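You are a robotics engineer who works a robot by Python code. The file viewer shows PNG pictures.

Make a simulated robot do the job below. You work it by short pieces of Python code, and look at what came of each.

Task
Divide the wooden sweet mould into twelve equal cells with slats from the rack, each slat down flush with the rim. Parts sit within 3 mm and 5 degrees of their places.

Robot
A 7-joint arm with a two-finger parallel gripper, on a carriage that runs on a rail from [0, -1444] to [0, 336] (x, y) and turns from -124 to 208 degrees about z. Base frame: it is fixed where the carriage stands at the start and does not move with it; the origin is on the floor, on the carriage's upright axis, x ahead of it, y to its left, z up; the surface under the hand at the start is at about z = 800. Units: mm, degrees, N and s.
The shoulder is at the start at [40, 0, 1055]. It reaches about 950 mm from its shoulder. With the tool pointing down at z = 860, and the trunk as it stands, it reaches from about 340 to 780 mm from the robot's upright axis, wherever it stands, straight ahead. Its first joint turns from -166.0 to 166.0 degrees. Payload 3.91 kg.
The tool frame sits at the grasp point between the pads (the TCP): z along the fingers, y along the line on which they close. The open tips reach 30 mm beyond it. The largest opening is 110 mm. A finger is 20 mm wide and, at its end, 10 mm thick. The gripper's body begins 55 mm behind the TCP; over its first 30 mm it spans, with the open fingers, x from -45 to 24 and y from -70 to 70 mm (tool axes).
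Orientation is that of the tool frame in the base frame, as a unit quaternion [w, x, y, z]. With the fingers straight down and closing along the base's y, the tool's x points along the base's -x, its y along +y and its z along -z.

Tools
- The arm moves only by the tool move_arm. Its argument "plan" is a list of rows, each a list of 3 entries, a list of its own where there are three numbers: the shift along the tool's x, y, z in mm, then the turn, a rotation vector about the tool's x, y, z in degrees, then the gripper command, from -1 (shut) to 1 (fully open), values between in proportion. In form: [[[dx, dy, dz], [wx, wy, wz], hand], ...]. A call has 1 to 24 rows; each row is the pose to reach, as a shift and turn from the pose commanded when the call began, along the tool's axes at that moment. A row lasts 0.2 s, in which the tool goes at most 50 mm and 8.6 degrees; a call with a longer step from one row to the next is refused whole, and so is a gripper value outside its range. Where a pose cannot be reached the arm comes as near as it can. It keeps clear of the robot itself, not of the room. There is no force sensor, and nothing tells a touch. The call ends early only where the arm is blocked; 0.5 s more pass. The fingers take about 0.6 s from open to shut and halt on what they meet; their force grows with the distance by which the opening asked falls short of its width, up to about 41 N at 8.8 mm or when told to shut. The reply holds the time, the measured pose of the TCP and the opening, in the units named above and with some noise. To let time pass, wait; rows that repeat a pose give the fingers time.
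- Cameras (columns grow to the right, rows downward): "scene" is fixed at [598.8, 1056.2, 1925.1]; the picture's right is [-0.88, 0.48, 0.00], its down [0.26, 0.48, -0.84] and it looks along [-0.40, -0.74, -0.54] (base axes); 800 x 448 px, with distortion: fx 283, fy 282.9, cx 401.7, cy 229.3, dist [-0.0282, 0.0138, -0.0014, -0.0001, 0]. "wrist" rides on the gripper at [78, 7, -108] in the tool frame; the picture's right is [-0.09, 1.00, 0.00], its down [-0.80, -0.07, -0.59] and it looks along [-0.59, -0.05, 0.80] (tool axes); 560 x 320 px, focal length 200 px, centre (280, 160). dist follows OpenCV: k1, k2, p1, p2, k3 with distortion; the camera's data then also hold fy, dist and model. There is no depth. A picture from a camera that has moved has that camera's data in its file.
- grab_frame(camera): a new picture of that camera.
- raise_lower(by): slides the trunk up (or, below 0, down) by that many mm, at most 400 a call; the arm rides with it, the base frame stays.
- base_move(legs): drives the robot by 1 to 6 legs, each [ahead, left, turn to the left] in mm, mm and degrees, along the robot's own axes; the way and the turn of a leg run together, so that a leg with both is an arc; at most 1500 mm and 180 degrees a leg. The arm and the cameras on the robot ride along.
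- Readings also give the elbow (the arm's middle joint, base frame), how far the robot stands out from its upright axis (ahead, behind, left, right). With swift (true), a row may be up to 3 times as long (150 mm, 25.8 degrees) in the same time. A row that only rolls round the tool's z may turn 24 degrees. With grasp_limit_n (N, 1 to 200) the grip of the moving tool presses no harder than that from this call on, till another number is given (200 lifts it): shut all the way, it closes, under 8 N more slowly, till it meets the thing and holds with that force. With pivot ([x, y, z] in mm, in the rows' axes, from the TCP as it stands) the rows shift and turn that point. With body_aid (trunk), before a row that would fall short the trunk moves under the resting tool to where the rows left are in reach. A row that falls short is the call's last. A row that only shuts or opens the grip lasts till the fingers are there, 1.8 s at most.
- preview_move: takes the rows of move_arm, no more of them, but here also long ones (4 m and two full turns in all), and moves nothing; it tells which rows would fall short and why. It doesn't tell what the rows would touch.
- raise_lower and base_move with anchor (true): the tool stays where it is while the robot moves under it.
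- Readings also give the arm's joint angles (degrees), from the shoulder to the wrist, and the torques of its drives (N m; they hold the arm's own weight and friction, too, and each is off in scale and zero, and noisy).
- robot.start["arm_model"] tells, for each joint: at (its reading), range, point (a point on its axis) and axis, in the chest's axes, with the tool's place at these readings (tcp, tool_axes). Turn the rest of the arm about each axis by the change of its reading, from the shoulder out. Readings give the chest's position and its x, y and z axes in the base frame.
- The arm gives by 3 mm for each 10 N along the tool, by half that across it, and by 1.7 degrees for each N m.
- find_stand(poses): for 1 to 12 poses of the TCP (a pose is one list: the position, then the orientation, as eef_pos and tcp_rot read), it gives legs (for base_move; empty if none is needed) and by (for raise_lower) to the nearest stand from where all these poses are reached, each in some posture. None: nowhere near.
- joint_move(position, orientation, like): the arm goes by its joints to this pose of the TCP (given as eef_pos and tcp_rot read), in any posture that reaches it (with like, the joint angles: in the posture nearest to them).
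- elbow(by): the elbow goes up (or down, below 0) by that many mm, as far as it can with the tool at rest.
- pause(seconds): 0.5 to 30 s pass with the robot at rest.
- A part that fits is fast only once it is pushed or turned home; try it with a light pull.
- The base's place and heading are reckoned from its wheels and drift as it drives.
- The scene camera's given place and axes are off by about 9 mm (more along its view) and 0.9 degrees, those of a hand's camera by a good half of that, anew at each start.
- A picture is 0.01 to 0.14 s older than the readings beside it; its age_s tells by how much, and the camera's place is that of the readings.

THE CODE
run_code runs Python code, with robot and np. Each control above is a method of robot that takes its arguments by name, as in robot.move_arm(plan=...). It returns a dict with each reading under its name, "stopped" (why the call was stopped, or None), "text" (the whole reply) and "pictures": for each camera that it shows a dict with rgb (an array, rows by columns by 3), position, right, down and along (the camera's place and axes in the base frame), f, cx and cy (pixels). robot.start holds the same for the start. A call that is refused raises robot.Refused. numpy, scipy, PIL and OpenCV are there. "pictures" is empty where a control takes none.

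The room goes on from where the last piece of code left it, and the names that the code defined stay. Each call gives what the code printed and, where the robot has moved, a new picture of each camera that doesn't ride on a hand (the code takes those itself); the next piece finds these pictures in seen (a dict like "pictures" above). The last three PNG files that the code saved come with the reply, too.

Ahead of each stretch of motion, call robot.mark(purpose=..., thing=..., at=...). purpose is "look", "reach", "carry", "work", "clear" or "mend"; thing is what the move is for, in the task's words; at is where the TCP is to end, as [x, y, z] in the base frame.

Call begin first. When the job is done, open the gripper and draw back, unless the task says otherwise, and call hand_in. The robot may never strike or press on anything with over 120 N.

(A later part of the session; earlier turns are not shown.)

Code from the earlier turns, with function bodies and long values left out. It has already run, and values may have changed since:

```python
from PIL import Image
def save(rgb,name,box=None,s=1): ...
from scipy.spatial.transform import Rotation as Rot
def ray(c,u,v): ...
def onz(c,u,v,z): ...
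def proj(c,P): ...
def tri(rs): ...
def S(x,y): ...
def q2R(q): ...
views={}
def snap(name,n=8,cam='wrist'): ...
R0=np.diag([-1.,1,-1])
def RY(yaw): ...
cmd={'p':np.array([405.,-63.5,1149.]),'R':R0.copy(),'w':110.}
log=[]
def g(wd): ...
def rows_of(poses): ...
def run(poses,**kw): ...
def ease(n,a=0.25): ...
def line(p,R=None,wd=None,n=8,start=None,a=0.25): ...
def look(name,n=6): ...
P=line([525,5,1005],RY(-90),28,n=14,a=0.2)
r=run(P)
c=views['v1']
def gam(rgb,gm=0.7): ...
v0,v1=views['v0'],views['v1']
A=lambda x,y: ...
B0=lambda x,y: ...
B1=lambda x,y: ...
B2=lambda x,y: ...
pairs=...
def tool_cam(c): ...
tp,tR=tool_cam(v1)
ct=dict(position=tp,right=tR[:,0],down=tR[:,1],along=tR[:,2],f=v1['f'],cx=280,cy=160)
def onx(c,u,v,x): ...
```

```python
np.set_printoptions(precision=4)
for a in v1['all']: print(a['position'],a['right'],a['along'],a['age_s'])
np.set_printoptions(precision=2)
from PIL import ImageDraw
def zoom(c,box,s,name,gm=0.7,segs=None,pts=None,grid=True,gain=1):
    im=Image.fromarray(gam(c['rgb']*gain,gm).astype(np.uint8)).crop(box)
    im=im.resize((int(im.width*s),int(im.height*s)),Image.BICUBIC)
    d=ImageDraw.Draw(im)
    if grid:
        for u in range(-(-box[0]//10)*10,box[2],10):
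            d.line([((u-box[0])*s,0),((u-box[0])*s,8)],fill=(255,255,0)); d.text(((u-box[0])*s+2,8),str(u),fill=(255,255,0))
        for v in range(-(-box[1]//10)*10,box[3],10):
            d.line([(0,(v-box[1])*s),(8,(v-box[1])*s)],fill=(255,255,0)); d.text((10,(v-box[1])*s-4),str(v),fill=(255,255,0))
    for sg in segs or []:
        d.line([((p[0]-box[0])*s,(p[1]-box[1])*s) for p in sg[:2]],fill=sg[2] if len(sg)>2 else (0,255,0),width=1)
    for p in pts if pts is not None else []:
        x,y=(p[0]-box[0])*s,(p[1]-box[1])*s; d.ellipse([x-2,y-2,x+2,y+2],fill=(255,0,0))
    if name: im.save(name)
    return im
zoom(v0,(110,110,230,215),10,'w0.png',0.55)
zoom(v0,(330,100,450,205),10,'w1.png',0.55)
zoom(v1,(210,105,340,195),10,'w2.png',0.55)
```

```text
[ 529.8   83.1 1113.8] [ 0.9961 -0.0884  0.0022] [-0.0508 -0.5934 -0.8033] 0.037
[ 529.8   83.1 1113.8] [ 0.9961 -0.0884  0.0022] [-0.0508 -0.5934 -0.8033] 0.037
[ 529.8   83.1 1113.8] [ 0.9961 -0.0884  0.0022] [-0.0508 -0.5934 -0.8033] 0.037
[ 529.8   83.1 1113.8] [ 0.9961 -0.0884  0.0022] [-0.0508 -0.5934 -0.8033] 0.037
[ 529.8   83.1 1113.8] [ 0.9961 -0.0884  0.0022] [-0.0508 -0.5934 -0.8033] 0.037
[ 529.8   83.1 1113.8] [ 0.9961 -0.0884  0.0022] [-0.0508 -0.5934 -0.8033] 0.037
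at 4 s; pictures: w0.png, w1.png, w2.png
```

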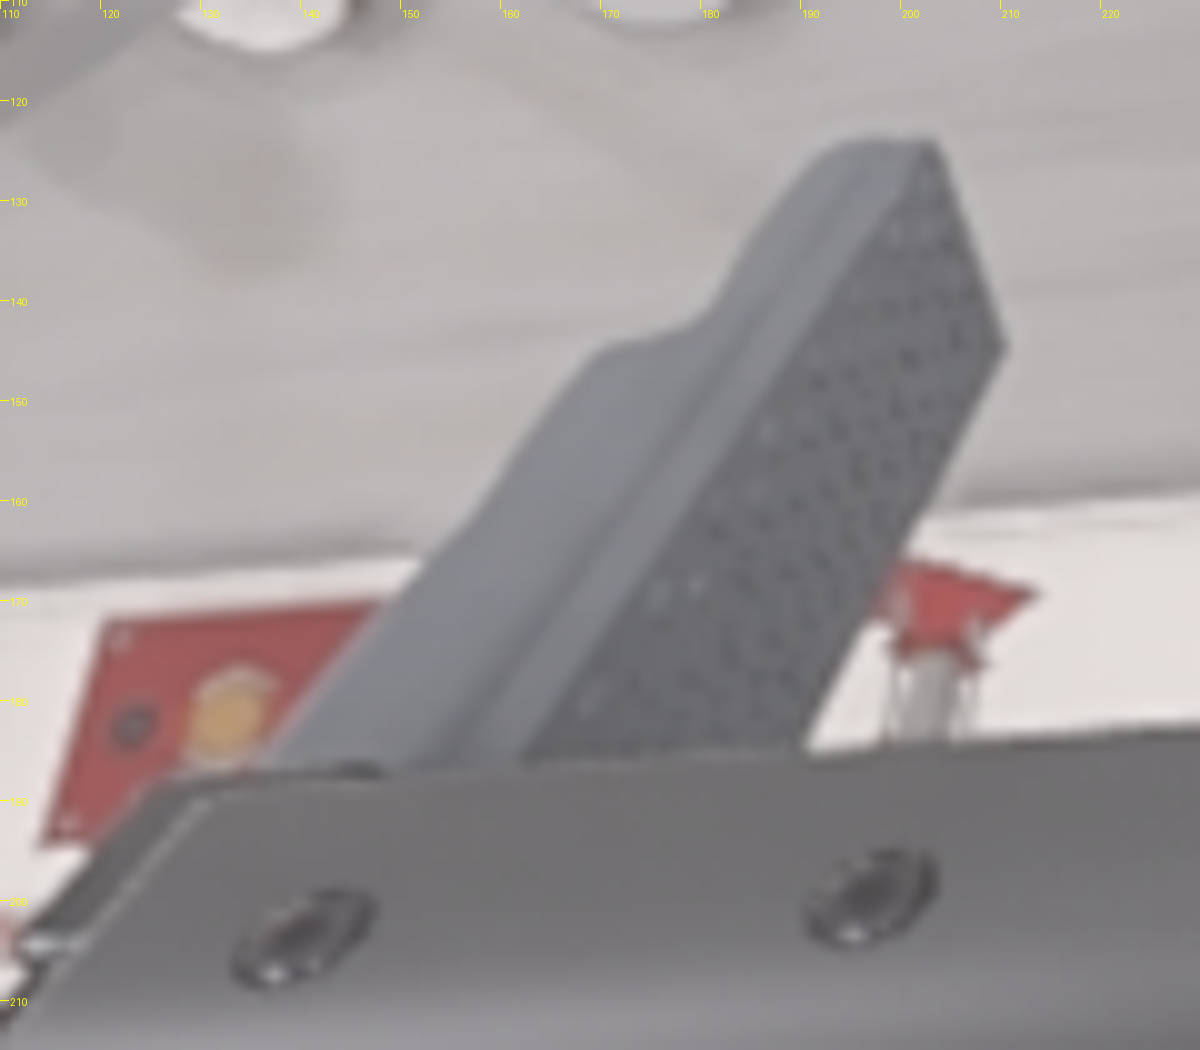

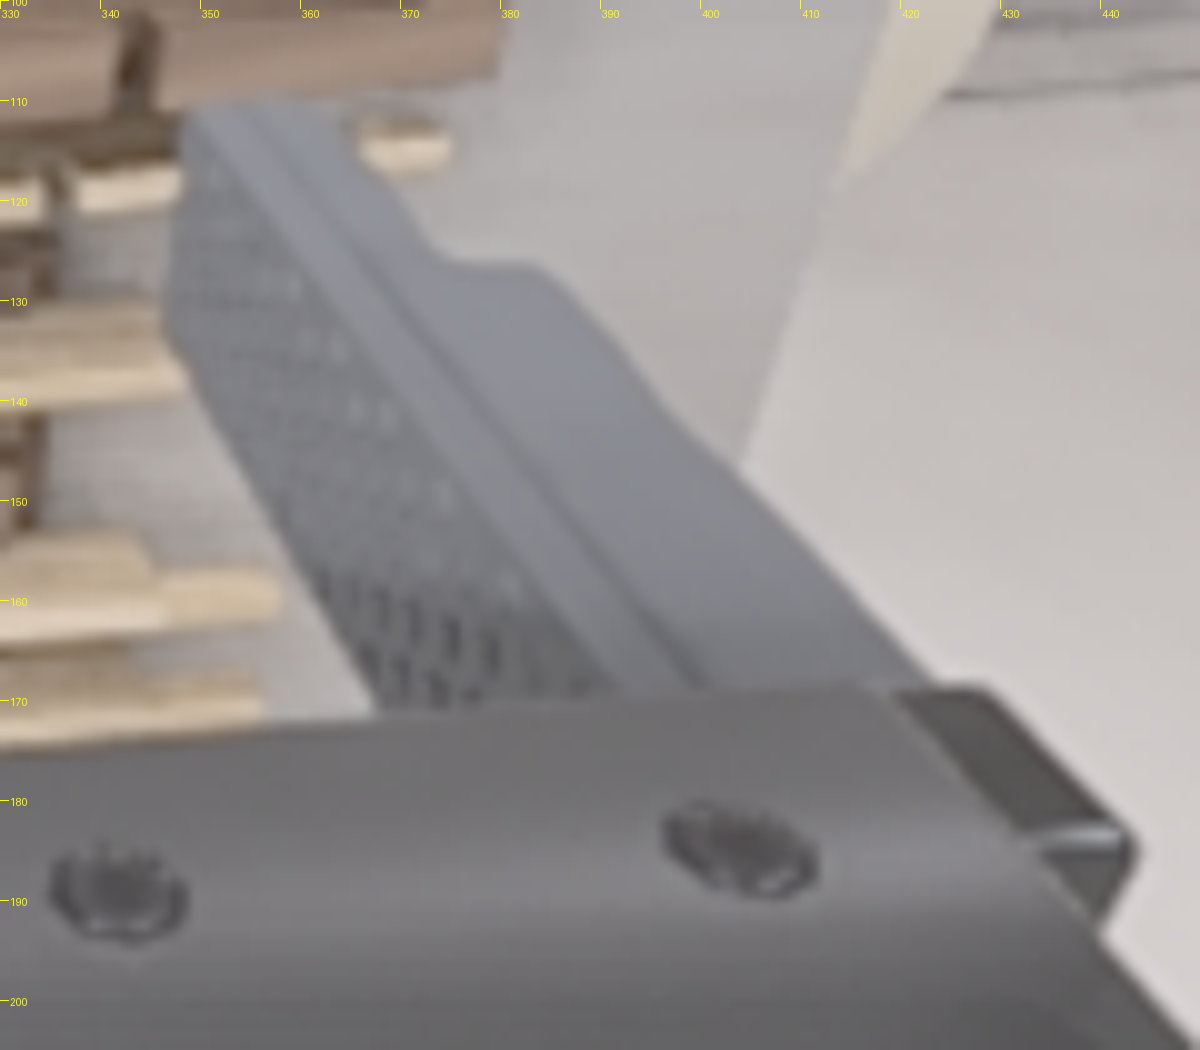

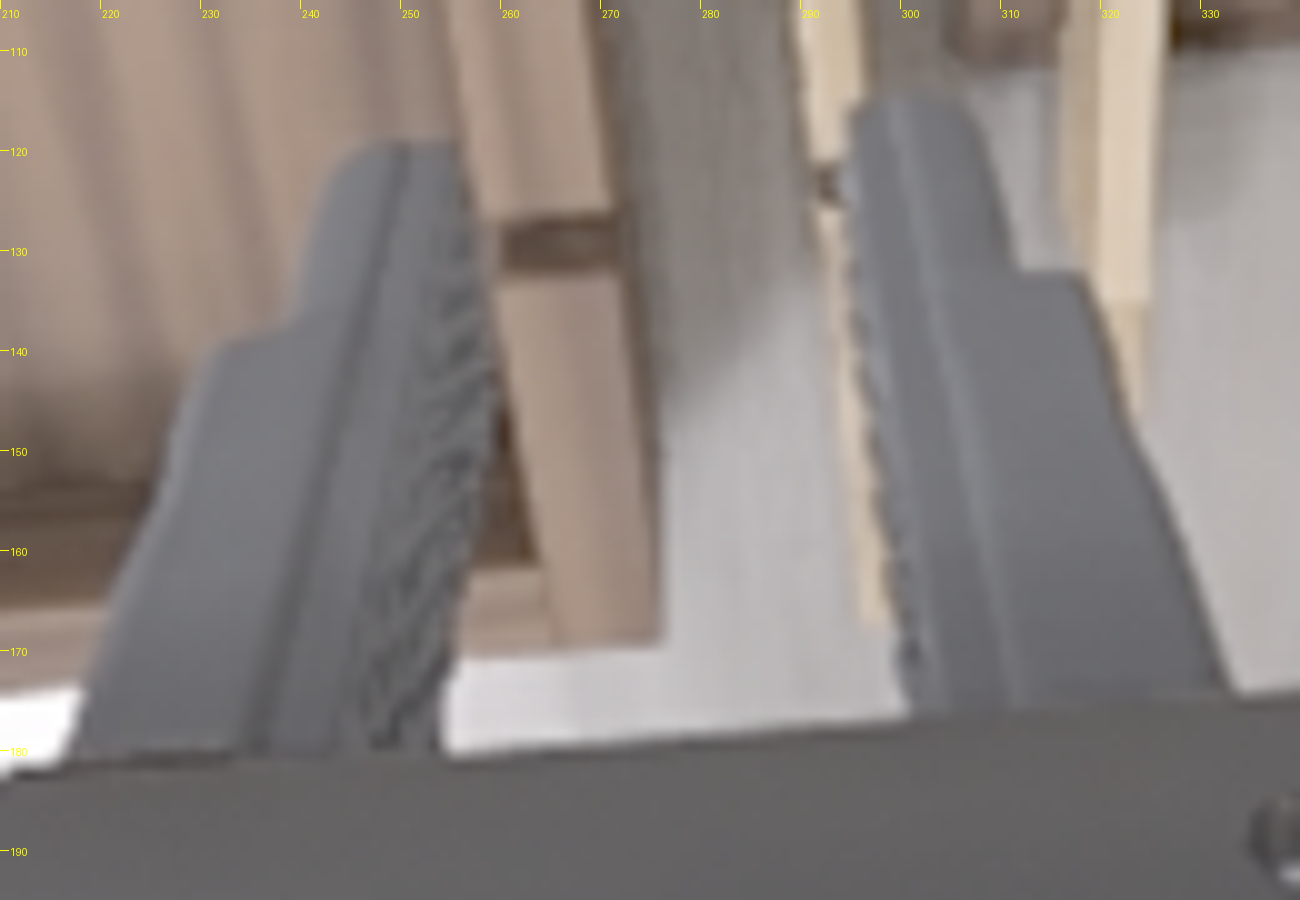

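```python
from scipy.optimize import least_squares
# nominal mount
Cn=np.array([78.3,6.8,-108.4])
a_=np.array([-0.5917,-0.0517,0.8045]);a_/=np.linalg.norm(a_);r_=np.array([-0.0875,0.9962,0.]);r_-=a_*(a_@r_);r_/=np.linalg.norm(r_)
Rn=np.stack([r_,np.cross(a_,r_),a_],1)
F=199.7
def toolpose(c):
    Rc=np.stack([c['right'],c['down'],c['along']],1);U,_,Vt=np.linalg.svd(Rc);Rc=U@Vt
    R1=Rc@Rn.T;p1=c['position']-R1@Cn
    p2=np.array(c['read']['eef_pos']);R2=q2R(c['read']['tcp_rot'])
    return p1,R1,p2,R2
for n_ in['v0','v1']:
    p1,R1,p2,R2=toolpose(views[n_]);pc,Rc,_=views[n_]['cmd']
    print(p1-pc,p2-pc,Rot.from_matrix(R1@Rc.T).as_rotvec(degrees=True),Rot.from_matrix(R2@Rc.T).as_rotvec(degrees=True))
def rv(x): return Rot.from_rotvec(np.radians(x)).as_matrix()
class Fit:
    def __init__(s): s.val={};s.pr={};s.obs=[]
    def par(s,n,v,sd=1e3,mean=None):
        s.val[n]=np.atleast_1d(np.array(v,float));s.pr[n]=(np.atleast_1d(np.array(v if mean is None else mean,float)).copy(),np.atleast_1d(np.array(sd,float)))
    def solve(s,free=None,loss='soft_l1'):
        ks=[k for k in s.val if free is None or k in free]
        x0=np.concatenate([s.val[k] for k in ks])
        def un(x):
            V=dict(s.val);i=0
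            for k in ks: n=len(V[k]);V[k]=x[i:i+n];i+=n
            return V
        def f(x):
            V=un(x);V['_c']={}
            return np.concatenate([np.ravel(o[1](V)) for o in s.obs]+[(V[k]-s.pr[k][0])/s.pr[k][1] for k in ks])
        r=least_squares(f,x0,loss=loss,f_scale=2.0,x_scale=1.0,diff_step=None,max_nfev=30)
        s.val=un(r.x);cov=np.linalg.pinv(r.jac.T@r.jac);sd=un(np.sqrt(np.diag(cov)));s.sd={k:sd[k] for k in ks};s.cost=r.cost
    def show(s,ks=None):
        for k in ks or s.sd: print(k,s.val[k],'+-',s.sd.get(k))
    def res(s,th=0):
        V=dict(s.val);V['_c']={}
        for n,o in s.obs:
            e=np.ravel(o(V))
            if np.abs(e).max()>th: print(n,e if len(e)<9 else (e.mean().round(2),e.std().round(2)))
def camT(V): return Cn+V['dc'],Rn@rv(V['dr'])
def toolV(V,n):
    p,R=views[n]['tp'];d=V['pose_'+n]
    return p+d[:3],rv(d[3:])@R
def camW(V,n):
    ca=V.get('_c')
    if ca is not None and n in ca: return ca[n]
    cp,cR=camT(V)
    if n=='T': out=(cp,cR)
    else:
        p,R=toolV(V,n);out=(p+R@cp,R@cR)
    if ca is not None: ca[n]=out
    return out
def pj(V,n,P):
    p,R=camW(V,n);X=(np.atleast_2d(P)-p)@R
    return np.array([280,160])+F*X[:,:2]/X[:,2:]
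def addview(ft,n):
    p1,R1,p2,R2=toolpose(views[n])
    R=Rot.from_matrix([R1,R2]).mean().as_matrix()
    views[n]['tp']=((p1+p2)/2,R); ft.par('pose_'+n,np.zeros(6),[.4,.4,.4,.08,.08,.08])
def ptobs(ft,name,n,fn,uv,sd=0.4):
    uv=np.array(uv,float);ft.obs.append((name+'@'+n,lambda V:(pj(V,n,fn(V))[0]-uv)/sd))
def lnobs(ft,name,n,fn,uvs,sd=0.4):
    uvs=np.atleast_2d(np.array(uvs,float))
    def f(V):
        a,b=pj(V,n,np.array(fn(V)));d=(b-a)/np.linalg.norm(b-a)
        return ((uvs-a)@np.array([-d[1],d[0]]))/sd
    ft.obs.append((name+'@'+n,f))
ft=Fit()
ft.par('dc',[0,0,0],3.5);ft.par('dr',[0,0,0],0.4)
ft.par('fing',[10,30,0],[0.7,0.7,0.4]);ft.par('scr',[24,-60,28,52],[5,5,10,10])
for n_ in['v0','v1']: addview(ft,n_)
def fp(sx,sy,wd,z=None): return lambda V:np.array([sx*V['fing'][0],sy*(wd/2+V['fing'][2]),V['fing'][1] if z is None else z])
def fl(sx,sy,wd): return lambda V:[fp(sx,sy,wd)(V),fp(sx,sy,wd,-30)(V)]
ptobs(ft,'fL+','T',fp(1,-1,110),(203.3,123.8),.5);ptobs(ft,'fL-','T',fp(-1,-1,110),(210.6,144.7),.5)
ptobs(ft,'fR+','T',fp(1,1,110),(348.3,111.0),.5);ptobs(ft,'fR-','T',fp(-1,1,110),(346.3,133.0),.5)
lnobs(ft,'fL+e','T',fl(1,-1,110),(161.8,186),.5);lnobs(ft,'fL-e','T',fl(-1,-1,110),(190.4,185),.5)
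lnobs(ft,'fR+e','T',fl(1,1,110),(391.5,169),.5);lnobs(ft,'fR-e','T',fl(-1,1,110),(367.7,171.3),.5)
ptobs(ft,'fL+2','T',fp(1,-1,28),(255,119),.7);ptobs(ft,'fR+2','T',fp(1,1,28),(295,115.7),.7)
lnobs(ft,'fL-e2','T',fl(-1,-1,28),(254,180),.5);lnobs(ft,'fR-e2','T',fl(-1,1,28),(301,176.3),.5)
for uv,sy,i in[((140.3,203.7),-1,3),((197.2,199.7),-1,2),((341.8,189.3),1,2),((404,185),1,3)]:
    ptobs(ft,'scr','T',lambda V,sy=sy,i=i:np.array([V['scr'][0],sy*V['scr'][i],V['scr'][1]]),uv,.5)
nfing=len(ft.obs)
ft.solve();ft.show();ft.res()
```

```text
[0.14 1.05 0.93] [0.4 0.  0. ] [ 0.06 -0.03 -0.04] [0. 0. 0.]
[-1.88 -0.43  0.56] [-0.6 -0.7  0.5] [-0.12 -0.11 -0.06] [-0.16 -0.16 -0.08]
dc [-4.96  1.44 -3.09] +- [0.6  0.53 1.15]
dr [-0.01  0.36  0.49] +- [0.25 0.2  0.1 ]
fing [ 9.58 30.16  0.71] +- [0.16 0.69 0.25]
scr [ 22.55 -62.37  25.5   46.47] +- [1.45 1.63 0.74 1.33]
pose_v0 [0. 0. 0. 0. 0. 0.] +- [0.4  0.4  0.4  0.08 0.08 0.08]
pose_v1 [0. 0. 0. 0. 0. 0.] +- [0.4  0.4  0.4  0.08 0.08 0.08]
fL+@T [ 0.   -0.13]
fL-@T [ 0.07 -0.04]
fR+@T [ 1.17 -0.45]
fR-@T [-0.25  0.6 ]
fL+e@T [0.]
fL-e@T [-0.25]
fR+e@T [-0.47]
fR-e@T [0.17]
fL+2@T [1.07 0.1 ]
fR+2@T [-1.17 -0.08]
fL-e2@T [0.05]
fR-e2@T [-0.28]
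scr@T [0.17 0.08]
scr@T [-0.12 -0.03]
scr@T [-0.1   0.12]
scr@T [ 0.14 -0.19]
at 4 s; pictures: none, as the robot has not moved
```

```python
r=robot.grab_frame(camera='wrist');print(r['pictures']['wrist']['position'],r['pictures']['wrist']['age_s'])
ft.obs=ft.obs[:nfing]
ft.par('m',[398,0,0,848]) # x,y,yaw,rim z
ft.par('md',[108,140,17.5,62,64]) # ax, ay, wall, px, py
ft.par('ms',[13,8,14],[4,3,6]) # slot top width, width, depth
ft.par('s1',[541,0,2,825,0],[1e3,1e3,1e3,1e3,1])  # x,y,yaw,top z, lean
ft.par('sd',[150,8,120,30],[1e3,2,1e3,10]) # long half length, thickness, short half length, height
ft.par('rk',[590,0,0,832,36.5])
for i in range(2,7): ft.par('o%d'%i,[0,0,0],[0.7,4,0.4])
def M(V,x,y,dz=0):
    m=V['m'];c,s=np.cos(np.radians(m[2])),np.sin(np.radians(m[2]))
    return np.array([m[0]+c*x-s*y,m[1]+s*x+c*y,m[3]+dz])
slot_i={2:0,3:2,4:3,5:4,6:5}
def spose(V,i):
    if i==1: return V['s1']
    k=V['rk'];o=V['o%d'%i];c,s=np.cos(np.radians(k[2])),np.sin(np.radians(k[2]));x=slot_i[i]*k[4]+o[0];y=o[1]
    return np.array([k[0]+c*x-s*y,k[1]+s*x+c*y,k[2]+o[2],k[3],0])
def SL(V,i,x,y,dz=0):
    m=spose(V,i);c,s=np.cos(np.radians(m[2])),np.sin(np.radians(m[2]));x=x+dz*np.radians(m[4])
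    return np.array([m[0]+c*x-s*y,m[1]+s*x+c*y,m[3]+dz])
def oc(sx,sy): return lambda V:M(V,sx*V['md'][0],sy*V['md'][1])
def ic(sx,sy): return lambda V:M(V,sx*(V['md'][0]-V['md'][2]),sy*(V['md'][1]-V['md'][2]))
def sx_(sx,j): return lambda V:M(V,sx*(V['md'][0]-V['md'][2]/2),j*V['md'][4])
def sy_(sy,j): return lambda V:M(V,j*V['md'][3]/2,sy*(V['md'][1]-V['md'][2]/2))
for nm,n_,fn,uv in[('o+-','v0',oc(1,-1),A(185,712)),('i+-','v0',ic(1,-1),A(222,662)),('o++','v0',oc(1,1),A(958,645)),('i++','v0',ic(1,1),A(915,600)),('i--','v0',ic(-1,-1),A(122,22)),
 ('a','v0',sx_(1,-1),A(388,675)),('b','v0',sx_(1,0),A(565,657)),('c','v0',sx_(1,1),A(742,637)),
 ('d','v0',sy_(-1,-1),A(130,270)),('e','v0',sy_(-1,1),A(172,498)),('f','v0',sy_(1,-1),A(1022,173)),('g','v0',sy_(1,1),A(975,419)),
 ('o+-','v1',oc(1,-1),B1(533,1183)),('i+-','v1',ic(1,-1),B1(450,1130)),('a','v1',sx_(1,-1),B1(458,907)),('b','v1',sx_(1,0),B1(412,598)),('c','v1',sx_(1,1),B1(352,192)),
 ('i--','v1',ic(-1,-1),B0(820,1190)),('o--','v1',oc(-1,-1),B0(778,1252)),('h','v1',sx_(-1,1),B0(250,327)),('i','v1',sx_(-1,0),B0(482,703)),('j','v1',sx_(-1,-1),B0(650,985))]:
    ptobs(ft,nm,n_,fn,uv,.5)
for j,a,b in[(-1,A(378,757),B1(660,865)),(0,A(536,738),B1(635,580)),(1,A(695,717),B1(600,208))]:
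    ptobs(ft,'s1n','v0',lambda V,j=j:SL(V,1,0,j*V['md'][4]),a,.5);ptobs(ft,'s1n','v1',lambda V,j=j:SL(V,1,0,j*V['md'][4]),b,.5)
ptobs(ft,'s1e','v0',lambda V:SL(V,1,0,-V['sd'][0]),A(163,783),.5);ptobs(ft,'s1e','v0',lambda V:SL(V,1,0,V['sd'][0]),A(932,690),.5)
for i,n_,sy,uv in[(2,'v0',-1,A(266,868)),(3,'v0',-1,A(290,1003)),(3,'v0',1,A(828,964)),(4,'v0',-1,A(298,1064)),(4,'v0',1,A(818,1027)),(3,'v1',-1,B2(178,1035)),(4,'v1',-1,B2(335,1022)),(6,'v1',-1,B2(652,995))]:
    ptobs(ft,'s%de'%i,n_,lambda V,i=i,sy=sy:SL(V,i,0,sy*V['sd'][2]),uv,.6)
ptobs(ft,'s5e','v1',lambda V:SL(V,5,0,-V['sd'][0]),B2(455,1112),.6)
for j,uv in[(0,B2(687,452)),(-1,B2(575,770))]: ptobs(ft,'s5n','v1',lambda V,j=j:SL(V,5,0,j*V['md'][4]),uv,.6)
for i,uvs in[(2,[B1(890,10),B1(858,940)]),(3,[B2(378,10)]),(4,[B2(612,10)]),(6,[B2(1070,10)])]:
    lnobs(ft,'s%dl'%i,'v1',lambda V,i=i:[SL(V,i,0,-50),SL(V,i,0,50)],uvs,.6)
ft.solve();ft.show();ft.res(1.5)
```

```text
[ 529.8   83.1 1113.8] 0.037
dc [-5.23  1.38 -3.45] +- [0.5  0.33 1.03]
dr [0.14 0.37 0.48] +- [0.14 0.12 0.1 ]
fing [ 9.57 30.18  0.72] +- [0.16 0.69 0.25]
scr [ 22.53 -62.69  25.44  46.37] +- [1.15 1.38 0.58 1.04]
pose_v0 [-0.03  0.01 -0.02 -0.01  0.02 -0.03] +- [0.39 0.39 0.39 0.08 0.08 0.07]
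pose_v1 [ 0.03 -0.01  0.02 -0.   -0.02  0.03] +- [0.39 0.39 0.39 0.08 0.08 0.07]
m [403.34   6.44  -0.04 859.43] +- [0.7  0.56 0.16 1.53]
md [107.28 136.67  17.95  64.84  61.29] +- [0.63 0.68 0.54 0.85 0.38]
ms [13.  8. 14.] +- [4. 3. 6.]
s1 [542.97  -0.5    2.12 836.83  -0.  ] +- [0.61 0.62 0.3  2.14 1.  ]
sd [148.63   8.   117.98  30.  ] +- [ 1.04  2.    1.11 10.  ]
rk [586.82   6.27  -0.01 845.01  35.71] +- [1.02 2.05 0.29 2.52 0.39]
o2 [-0.02 -0.3   0.14] +- [0.64 2.27 0.31]
o3 [-0.04 -0.14 -0.07] +- [0.5  1.95 0.29]
o4 [ 0.13 -0.18 -0.08] +- [0.5  1.95 0.29]
o5 [-0.02  0.68 -0.04] +- [0.54 1.99 0.32]
o6 [-0.04 -0.06  0.04] +- [0.6  2.09 0.31]
at 4 s; pictures: none, as the robot has not moved
```

```python
from scipy.ndimage import map_coordinates, gaussian_filter
ft.par('sb',[118,88,14,13,8.5],[5,5,4,3,2]) # long body half, short body half, ear height, notch top width, notch width
ft.par('sd',[148.6,8,118,36],[1e3,2,1e3,10])
ft.par('ms',[14,9,14],[4,3,6])
def mould_segs():
    L=[]
    def add(nm,f): L.append((nm,f))
    for sx in(-1,1):
        for io in(0,1):
            for k in range(4):
                def f(V,sx=sx,io=io,k=k):
                    ax,ay,t,px,py=V['md'];h=V['ms'][0]/2;x=sx*(ax-io*t);e=ay-io*t
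                    ys=[(-e,-py-h),(-py+h,-h),(h,py-h),(py+h,e)][k]
                    return M(V,x,ys[0]),M(V,x,ys[1])
                add('mx%d%d%d'%(sx,io,k),f)
        for j in(-1,0,1):
            for s in(-1,1):
                def f(V,sx=sx,j=j,s=s):
                    ax,ay,t,px,py=V['md'];y=j*py+s*V['ms'][0]/2
                    return M(V,sx*(ax-t),y),M(V,sx*ax,y)
                add('kx%d%d%d'%(sx,j,s),f)
    for sy in(-1,1):
        for io in(0,1):
            for k in range(3):
                def f(V,sy=sy,io=io,k=k):
                    ax,ay,t,px,py=V['md'];h=V['ms'][0]/2;y=sy*(ay-io*t);e=ax-io*t
                    xs=[(-e,-px/2-h),(-px/2+h,px/2-h),(px/2+h,e)][k]
                    return M(V,xs[0],y),M(V,xs[1],y)
                add('my%d%d%d'%(sy,io,k),f)
        for j in(-1,1):
            for s in(-1,1):
                def f(V,sy=sy,j=j,s=s):
                    ax,ay,t,px,py=V['md'];x=j*px/2+s*V['ms'][0]/2
                    return M(V,x,sy*(ay-t)),M(V,x,sy*ay)
                add('ky%d%d%d'%(sy,j,s),f)
    return L
def slat_segs(tag,long,PF,lower=()):
    # PF(V,x,y,dz) -> point
    L=[]
    for s in(-1,1):
        for k in range(4 if long else 3):
            def f(V,s=s,k=k):
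                x=s*V['sd'][1]/2;py=V['md'][4];h=V['sb'][3]/2;e=V['sd'][0 if long else 2]
                ys=[(-e,-py-h),(-py+h,-h),(h,py-h),(py+h,e)][k] if long else [(-e,-35),(-35,35),(35,e)][k]
                return PF(V,x,ys[0],0),PF(V,x,ys[1],0)
            L.append(('%st%d%d'%(tag,s,k),f))
        def f(V,s=s):
            x=V['sd'][1]/2;e=V['sd'][0 if long else 2]
            return PF(V,-x,s*e,0),PF(V,x,s*e,0)
        L.append(('%se%d'%(tag,s),f))
        if long:
            for j in(-1,0,1):
                def f(V,s=s,j=j):
                    x=V['sd'][1]/2;y=j*V['md'][4]+s*V['sb'][3]/2
                    return PF(V,-x,y,0),PF(V,x,y,0)
                L.append(('%sn%d%d'%(tag,j,s),f))
    for s in lower:
        for sy in(-1,1):
            def f(V,s=s,sy=sy):
                x=s*V['sd'][1]/2;b=V['sb'][0 if long else 1];H=V['sd'][3]
                return PF(V,x,sy*b,-H),PF(V,x,sy*58,-H)
            L.append(('%sb%d%d'%(tag,s,sy),f))
            def f(V,s=s,sy=sy):
                x=s*V['sd'][1]/2;b=V['sb'][0 if long else 1];H=V['sd'][3]
                return PF(V,x,sy*b,-H),PF(V,x,sy*b,-V['sb'][2])
            L.append(('%sv%d%d'%(tag,s,sy),f))
            def f(V,s=s,sy=sy):
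                x=s*V['sd'][1]/2;b=V['sb'][0 if long else 1];e=V['sd'][0 if long else 2]
                return PF(V,x,sy*b,-V['sb'][2]),PF(V,x,sy*e,-V['sb'][2])
            L.append(('%su%d%d'%(tag,s,sy),f))
    return L
def rackslat(i,lower=(-1,)): return slat_segs('s%d'%i,i in(1,5),lambda V,x,y,dz,i=i:SL(V,i,x,y,dz),lower)
def overlay(n,segs,box,s,name,gm=0.7,pts=None):
    V=ft.val;V.pop('_c',None);out=[]
    for nm,f in segs:
        P=np.array(f(V));p,R=camW(V,n)
        d=(P-p)@R[:,2]
        if d.max()<20: continue
        if d.min()<20:
            i=int(d.argmin());P[i]=P[1-i]+(P[i]-P[1-i])*(d[1-i]-20)/(d[1-i]-d[i])
        out.append([tuple(x) for x in pj(V,n,P)])
    return zoom(views[n],box,s,name,gm,segs=out,pts=pts)
allsegs=mould_segs()+sum([rackslat(i) for i in range(1,7)],[])
overlay('v0',allsegs,(220,0,420,190),7,'w0.png')
overlay('v1',allsegs,(40,0,320,190),5,'w1.png')
overlay('v1',allsegs,(280,0,510,190),6,'w2.png');
```

```text
at 4 s; pictures: w0.png, w1.png, w2.png
```

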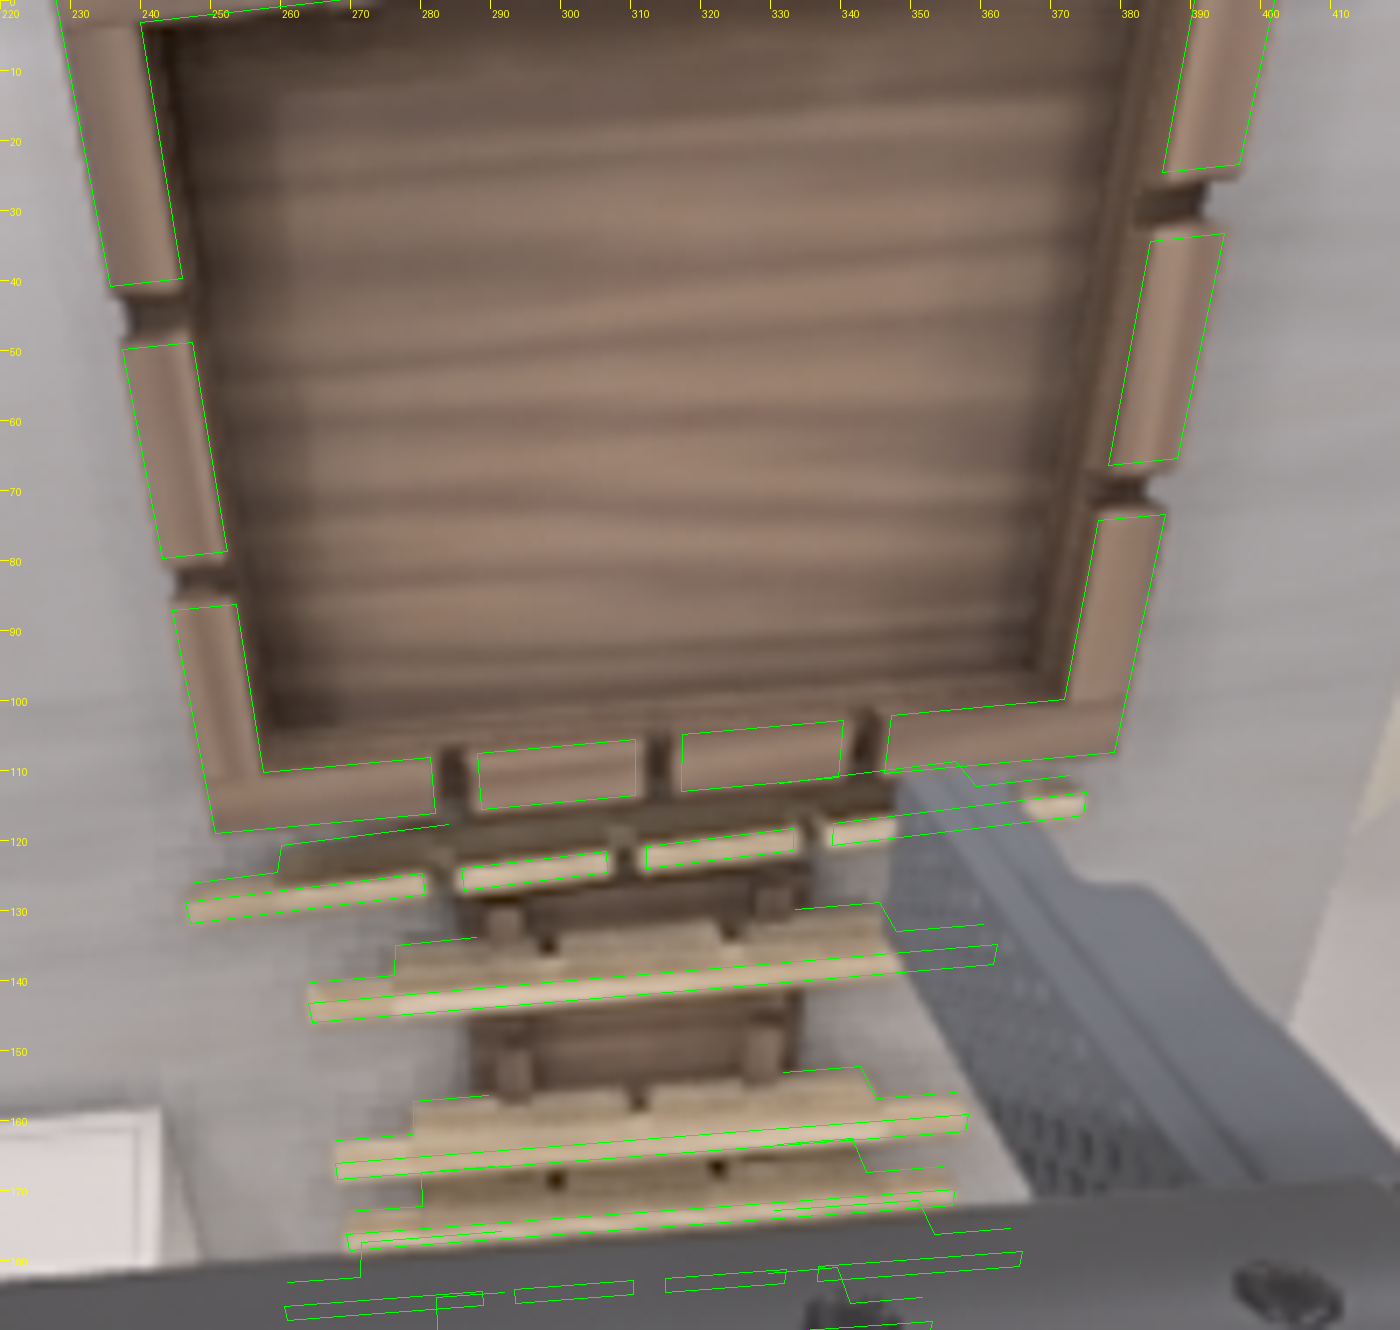

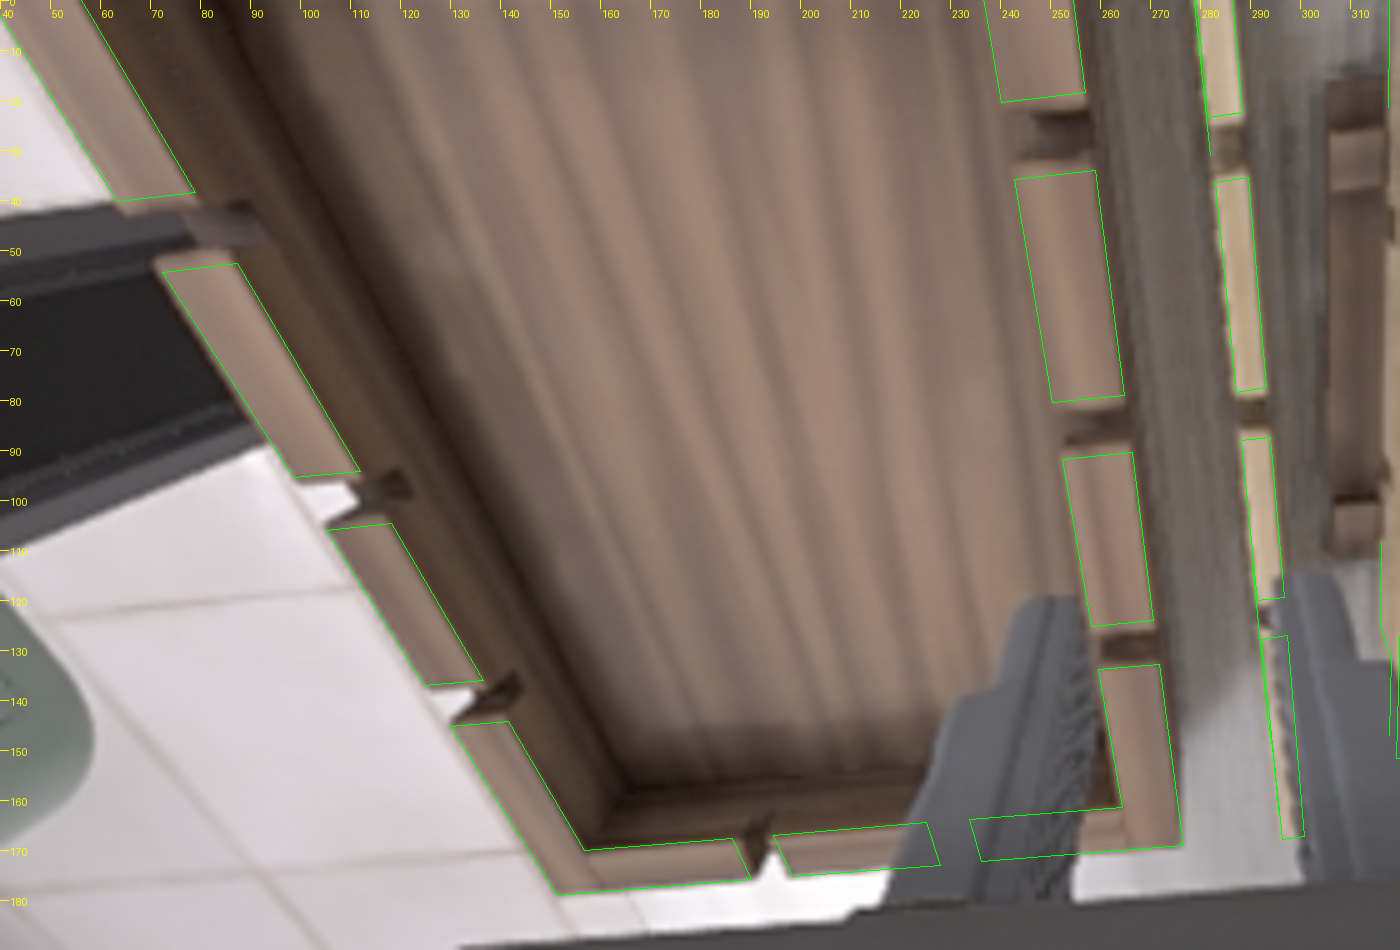

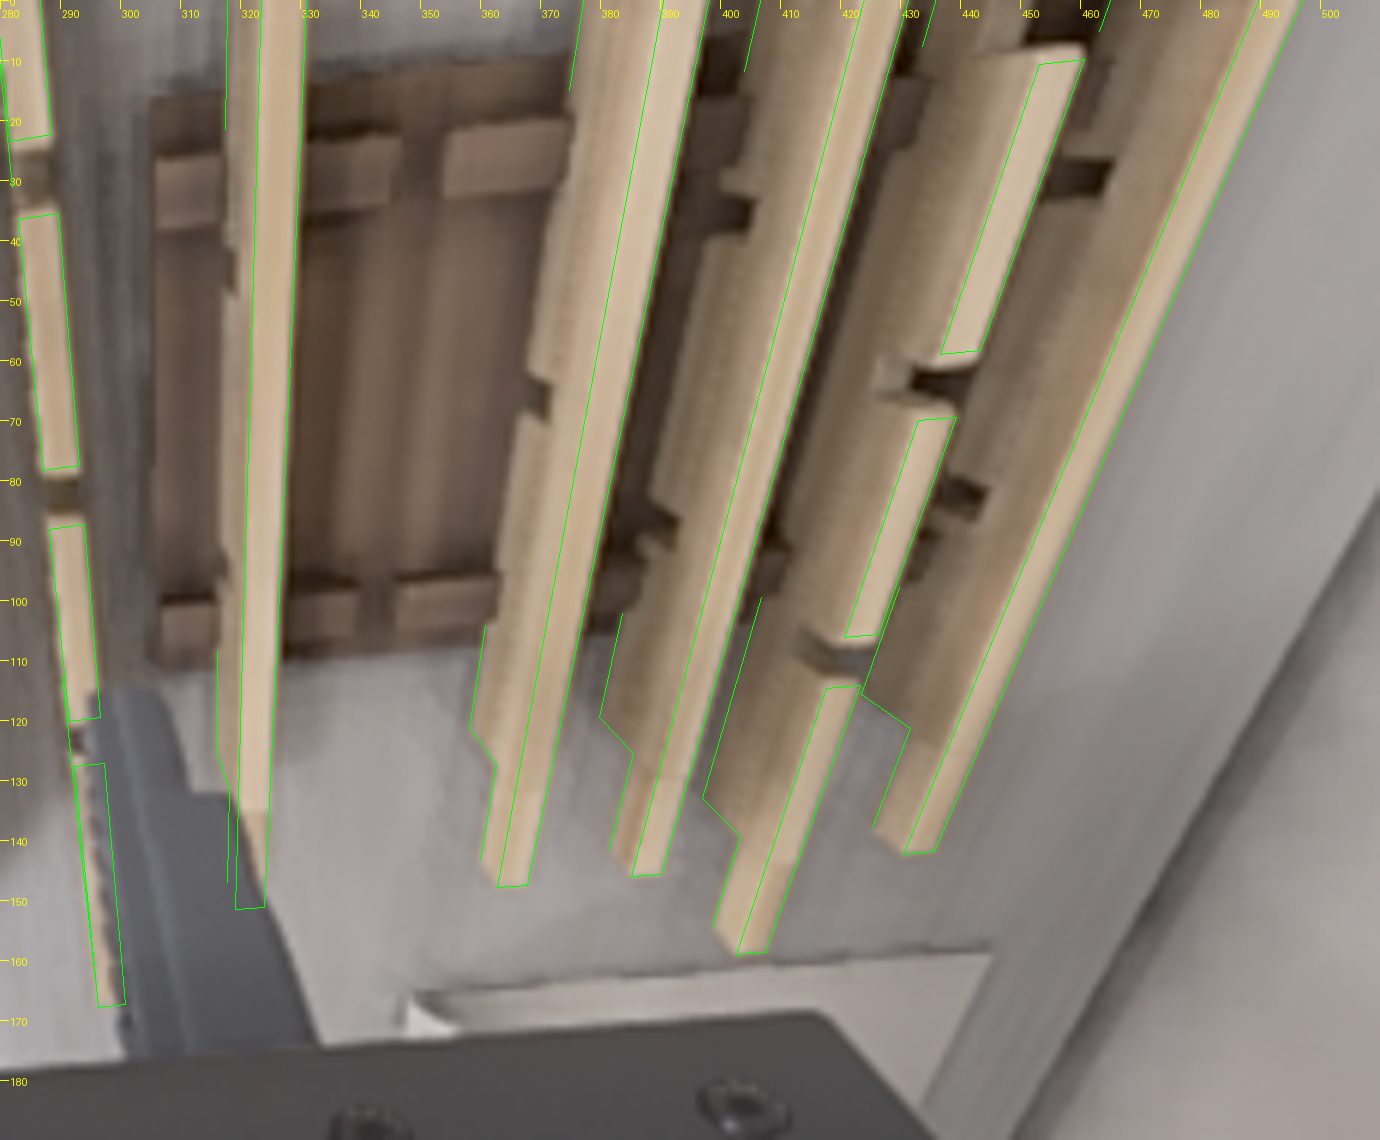

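```python
def frame_of(PF,V):
    o=PF(V,0,0,0);return o,np.stack([PF(V,1,0,0)-o,PF(V,0,1,0)-o,PF(V,0,0,1)-o],1)
def slat_boxes(V,PF,long):
    o,R=frame_of(PF,V);t=V['sd'][1]/2-.3;e=V['sd'][0 if long else 2]-.3;b=V['sb'][0 if long else 1]-.3
    return [(o,R,[-t,-e,-V['sb'][2]+.3],[t,e,-.3]),(o,R,[-t,-b,-V['sd'][3]+.3],[t,b,-.3])]
def mould_boxes(V):
    o,R=frame_of(M,V);ax,ay,t,px,py=V['md'];B=[];e=.4
    for s in(-1,1):
        a=sorted([s*(ax-e),s*(ax-t+e)]);B.append((o,R,[a[0],-ay+e,-59],[a[1],ay-e,-e]))
        a=sorted([s*(ay-e),s*(ay-t+e)]);B.append((o,R,[-ax+e,a[0],-59],[ax-e,a[1],-e]))
    return B
def hand_boxes(V,n):
    p,R=toolV(V,n);h=views[n]['read']['width']/2;B=[]
    for s in(-1,1):
        a=sorted([s*(h-1),s*(h+13)]);B.append((p,R,[-12,a[0],-60],[12,a[1],33]))
        a=sorted([s*(h-1),s*(h+18)]);B.append((p,R,[-12,a[0],-60],[12,a[1],7]))
    B.append((p,R,[-45,-72,-100],[25.5,72,-52]))
    return B
def hidden(cp,P,boxes):
    hid=np.zeros(len(P),bool)
    for o,R,lo,hi in boxes:
        Ri=np.linalg.inv(R);a=Ri@(cp-o);d=(P-cp)@Ri.T
        with np.errstate(divide='ignore',invalid='ignore'):
            t1=(np.array(lo)-a)/d;t2=(np.array(hi)-a)/d
        tn=np.minimum(t1,t2).max(1);tf=np.maximum(t1,t2).min(1)
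        hid|=(tn<tf)&(tn<1)&(tf>0)
    return hid
def measure(n,segs,boxes,rng=1.5,gmin=3.0,piece=10):
    V=ft.val;V.pop('_c',None);c=views[n];cp,cR=camW(V,n)
    img=c['rgb'];out=[]
    for nm,f in segs:
        a,b=f(V);N=max(8,int(np.linalg.norm(b-a)*2));t=np.linspace(0,1,N);P=a+np.outer(t,b-a)
        ok=((P-cp)@cR[:,2]>30)
        if not ok.any(): continue
        uv=pj(V,n,P);ok&=(uv[:,0]>3)&(uv[:,0]<557)&(uv[:,1]>2)&(uv[:,1]<310)&~hidden(cp,P,boxes)
        ok&=~((uv[:,1]>186-(uv[:,0]-130)*0.068)&(uv[:,0]>95)&(uv[:,0]<460))
        ok&=(np.linalg.norm(uv-uv[0],axis=1)>1.2)&(np.linalg.norm(uv-uv[-1],axis=1)>1.2)
        if ok.sum()<2: continue
        U=uv[ok];d=U[-1]-U[0];L=np.linalg.norm(d)
        if L<0.8: continue
        d/=L;nr=np.array([-d[1],d[0]]);s=(U-U[0])@d;k=max(1,int(round(L/piece)));bins=np.minimum((s/L*k).astype(int),k-1);got=[]
        for j in range(k):
            Q=U[bins==j]
            if len(Q)<2: continue
            off=np.arange(-rng-1,rng+1.01,0.1);XY=Q[:,None,:]+off[None,:,None]*nr
            pr=np.stack([map_coordinates(img[...,ch],[XY[...,1]-.5,XY[...,0]-.5],order=3,mode='nearest').mean(0) for ch in range(3)],1) if False else np.stack([map_coordinates(c.setdefault('spl',[__import__('scipy').ndimage.spline_filter(img[...,q]) for q in range(3)] if 'spl' not in c else None)[ch],[XY[...,1]-.5,XY[...,0]-.5],order=3,prefilter=False,mode='nearest').mean(0) for ch in range(3)],1)
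            gr=np.linalg.norm(pr[10:]-pr[:-10],axis=1)/np.sqrt(3);o2=off[5:-5];i=gr.argmax()
            if gr[i]<gmin or i<2 or i>len(gr)-3: continue
            got.append((*(Q.mean(0)+o2[i]*nr),gr[i]))
        if got: out.append((nm,f,np.array(got)))
    return out
def setedges(n,ms,base=0.22):
    ft.obs=[o for o in ft.obs if not o[0].endswith('@'+n)]
    for nm,f,gt in ms: lnobs(ft,nm,n,f,gt[:,:2],base+2.0/gt[:,2])
    views[n]['ms']=ms
def world_boxes(V,slats): return mould_boxes(V)+sum([slat_boxes(V,lambda V,x,y,dz,i=i:SL(V,i,x,y,dz),i in(1,5)) for i in slats],[])
ft.val['ms'][0]=11;ft.val['sb'][3]=11
import time
for it in range(2):
    t0=time.time()
    for n_ in['v0','v1']:
        sg=mould_segs()+sum([rackslat(i,lower=() if (i<3 and n_=='v1') else (-1,)) for i in range(1,7)],[])
        setedges(n_,measure(n_,sg,world_boxes(ft.val,range(1,7))+hand_boxes(ft.val,n_),rng=1.5 if it==0 else 1.0))
    ft.solve();print(time.time()-t0,ft.cost,len(ft.obs))
ft.show();ft.res(2.5)
V=ft.val;cp,cR=camW(V,'v1')
def rayV(n,u,v):
    cp,cR=camW(ft.val,n);d=cR@np.array([(u-280)/F,(v-160)/F,1]);return cp,d/np.linalg.norm(d)
print('floor',tri([rayV('v0',*A(150,45)),rayV('v1',*B0(875,1105))]))
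```

```text
3.5335769653320312 119.89513384174738 174
1.797309398651123 110.15314349448178 174
dc [-5.34  1.54 -3.9 ] +- [0.43 0.31 1.02]
dr [0.27 0.31 0.44] +- [0.09 0.11 0.1 ]
fing [ 9.58 30.19  0.78] +- [0.16 0.69 0.24]
scr [ 22.02 -62.55  25.7   46.84] +- [1.09 1.35 0.56 1.  ]
pose_v0 [-0.24  0.13 -0.2  -0.03  0.09  0.02] +- [0.4  0.38 0.39 0.07 0.08 0.06]
pose_v1 [ 0.24 -0.13  0.2  -0.05 -0.   -0.  ] +- [0.4  0.38 0.39 0.08 0.07 0.06]
m [402.3    6.32   0.02 858.85] +- [0.53 0.49 0.14 1.25]
md [107.95 137.8   17.89  65.14  61.86] +- [0.38 0.43 0.11 0.44 0.26]
ms [ 9.49  9.   14.  ] +- [0.22 3.   6.  ]
s1 [542.8   -0.84   1.99 834.87  -0.22] +- [0.49 0.53 0.16 1.47 0.72]
sd [148.52   8.42 119.48  35.5 ] +- [1000.      0.08    0.91    0.34]
rk [587.37   6.41  -0.11 842.8   35.87] +- [0.84 1.97 0.23 1.55 0.26]
o2 [-0.09 -0.32  0.05] +- [0.6  2.09 0.2 ]
o3 [ 0.03 -0.   -0.05] +- [0.35 1.85 0.19]
o4 [ 0.13 -0.28  0.  ] +- [0.32 1.87 0.19]
o5 [0.09 0.45 0.  ] +- [0.39 1.87 0.19]
o6 [-0.17  0.15 -0.02] +- [0.52 1.87 0.2 ]
sb [117.81  88.9   12.38   8.77   8.5 ] +- [0.99 0.67 0.44 0.29 2.  ]
kx-11-1@v1 [2.96]
mx100@v1 [ 3.72 -0.66 -0.33]
s1n1-1@v1 [4.06]
s3t-10@v1 [-2.88  0.16]
s5t-10@v1 [ 3.34  0.09  0.14 -0.17]
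s6b-1-1@v1 [-2.52 -2.39]
floor (array([ 317.03, -108.45,  831.77]), [1.086865769500794, 1.086865769500851])
at 4 s; pictures: none, as the robot has not moved
```

```python
robot.mark(purpose='reach',thing='long slat',at=[543,-1,843])
r=run(line([543.3,-0.6,895],RY(-88),20,n=6,a=0.3))
c=look('v2')
def refit(n,segs,boxes,first,rngs=(2.5,1.2),free=None):
    if 'pose_'+n not in ft.val: addview(ft,n)
    for i,rg in enumerate(rngs):
        setedges(n,measure(n,segs,boxes(ft.val)+hand_boxes(ft.val,n),rng=rg))
        ft.solve(free=(first+['pose_'+n]) if i==0 else free)
    print('cost',ft.cost,len(ft.obs))
addview(ft,'v2')
overlay('v2',mould_segs()+sum([rackslat(i) for i in range(1,7)],[]),(0,0,560,200),2.8,'w0.png')
overlay('v2',mould_segs()+sum([rackslat(i) for i in range(1,7)],[]),(170,0,390,190),6,'w1.png');
```

```text
t 5.4 stopped None pos [544.2, -0.4, 895.8] err [0.9 0.2 0.8] rot err [-0.09  0.24 -0.22] w 20.2
  q [-9.0, 34.1, -11.6, 105.9, 9.7, 41.2, 80.2] tau [0.0, -17.95, -0.96, -5.72, 0.06, -0.04, 0.05] chest [-0.3, 0.2, 1054.0]
at 5 s; pictures: scene, w0.png, w1.png
```

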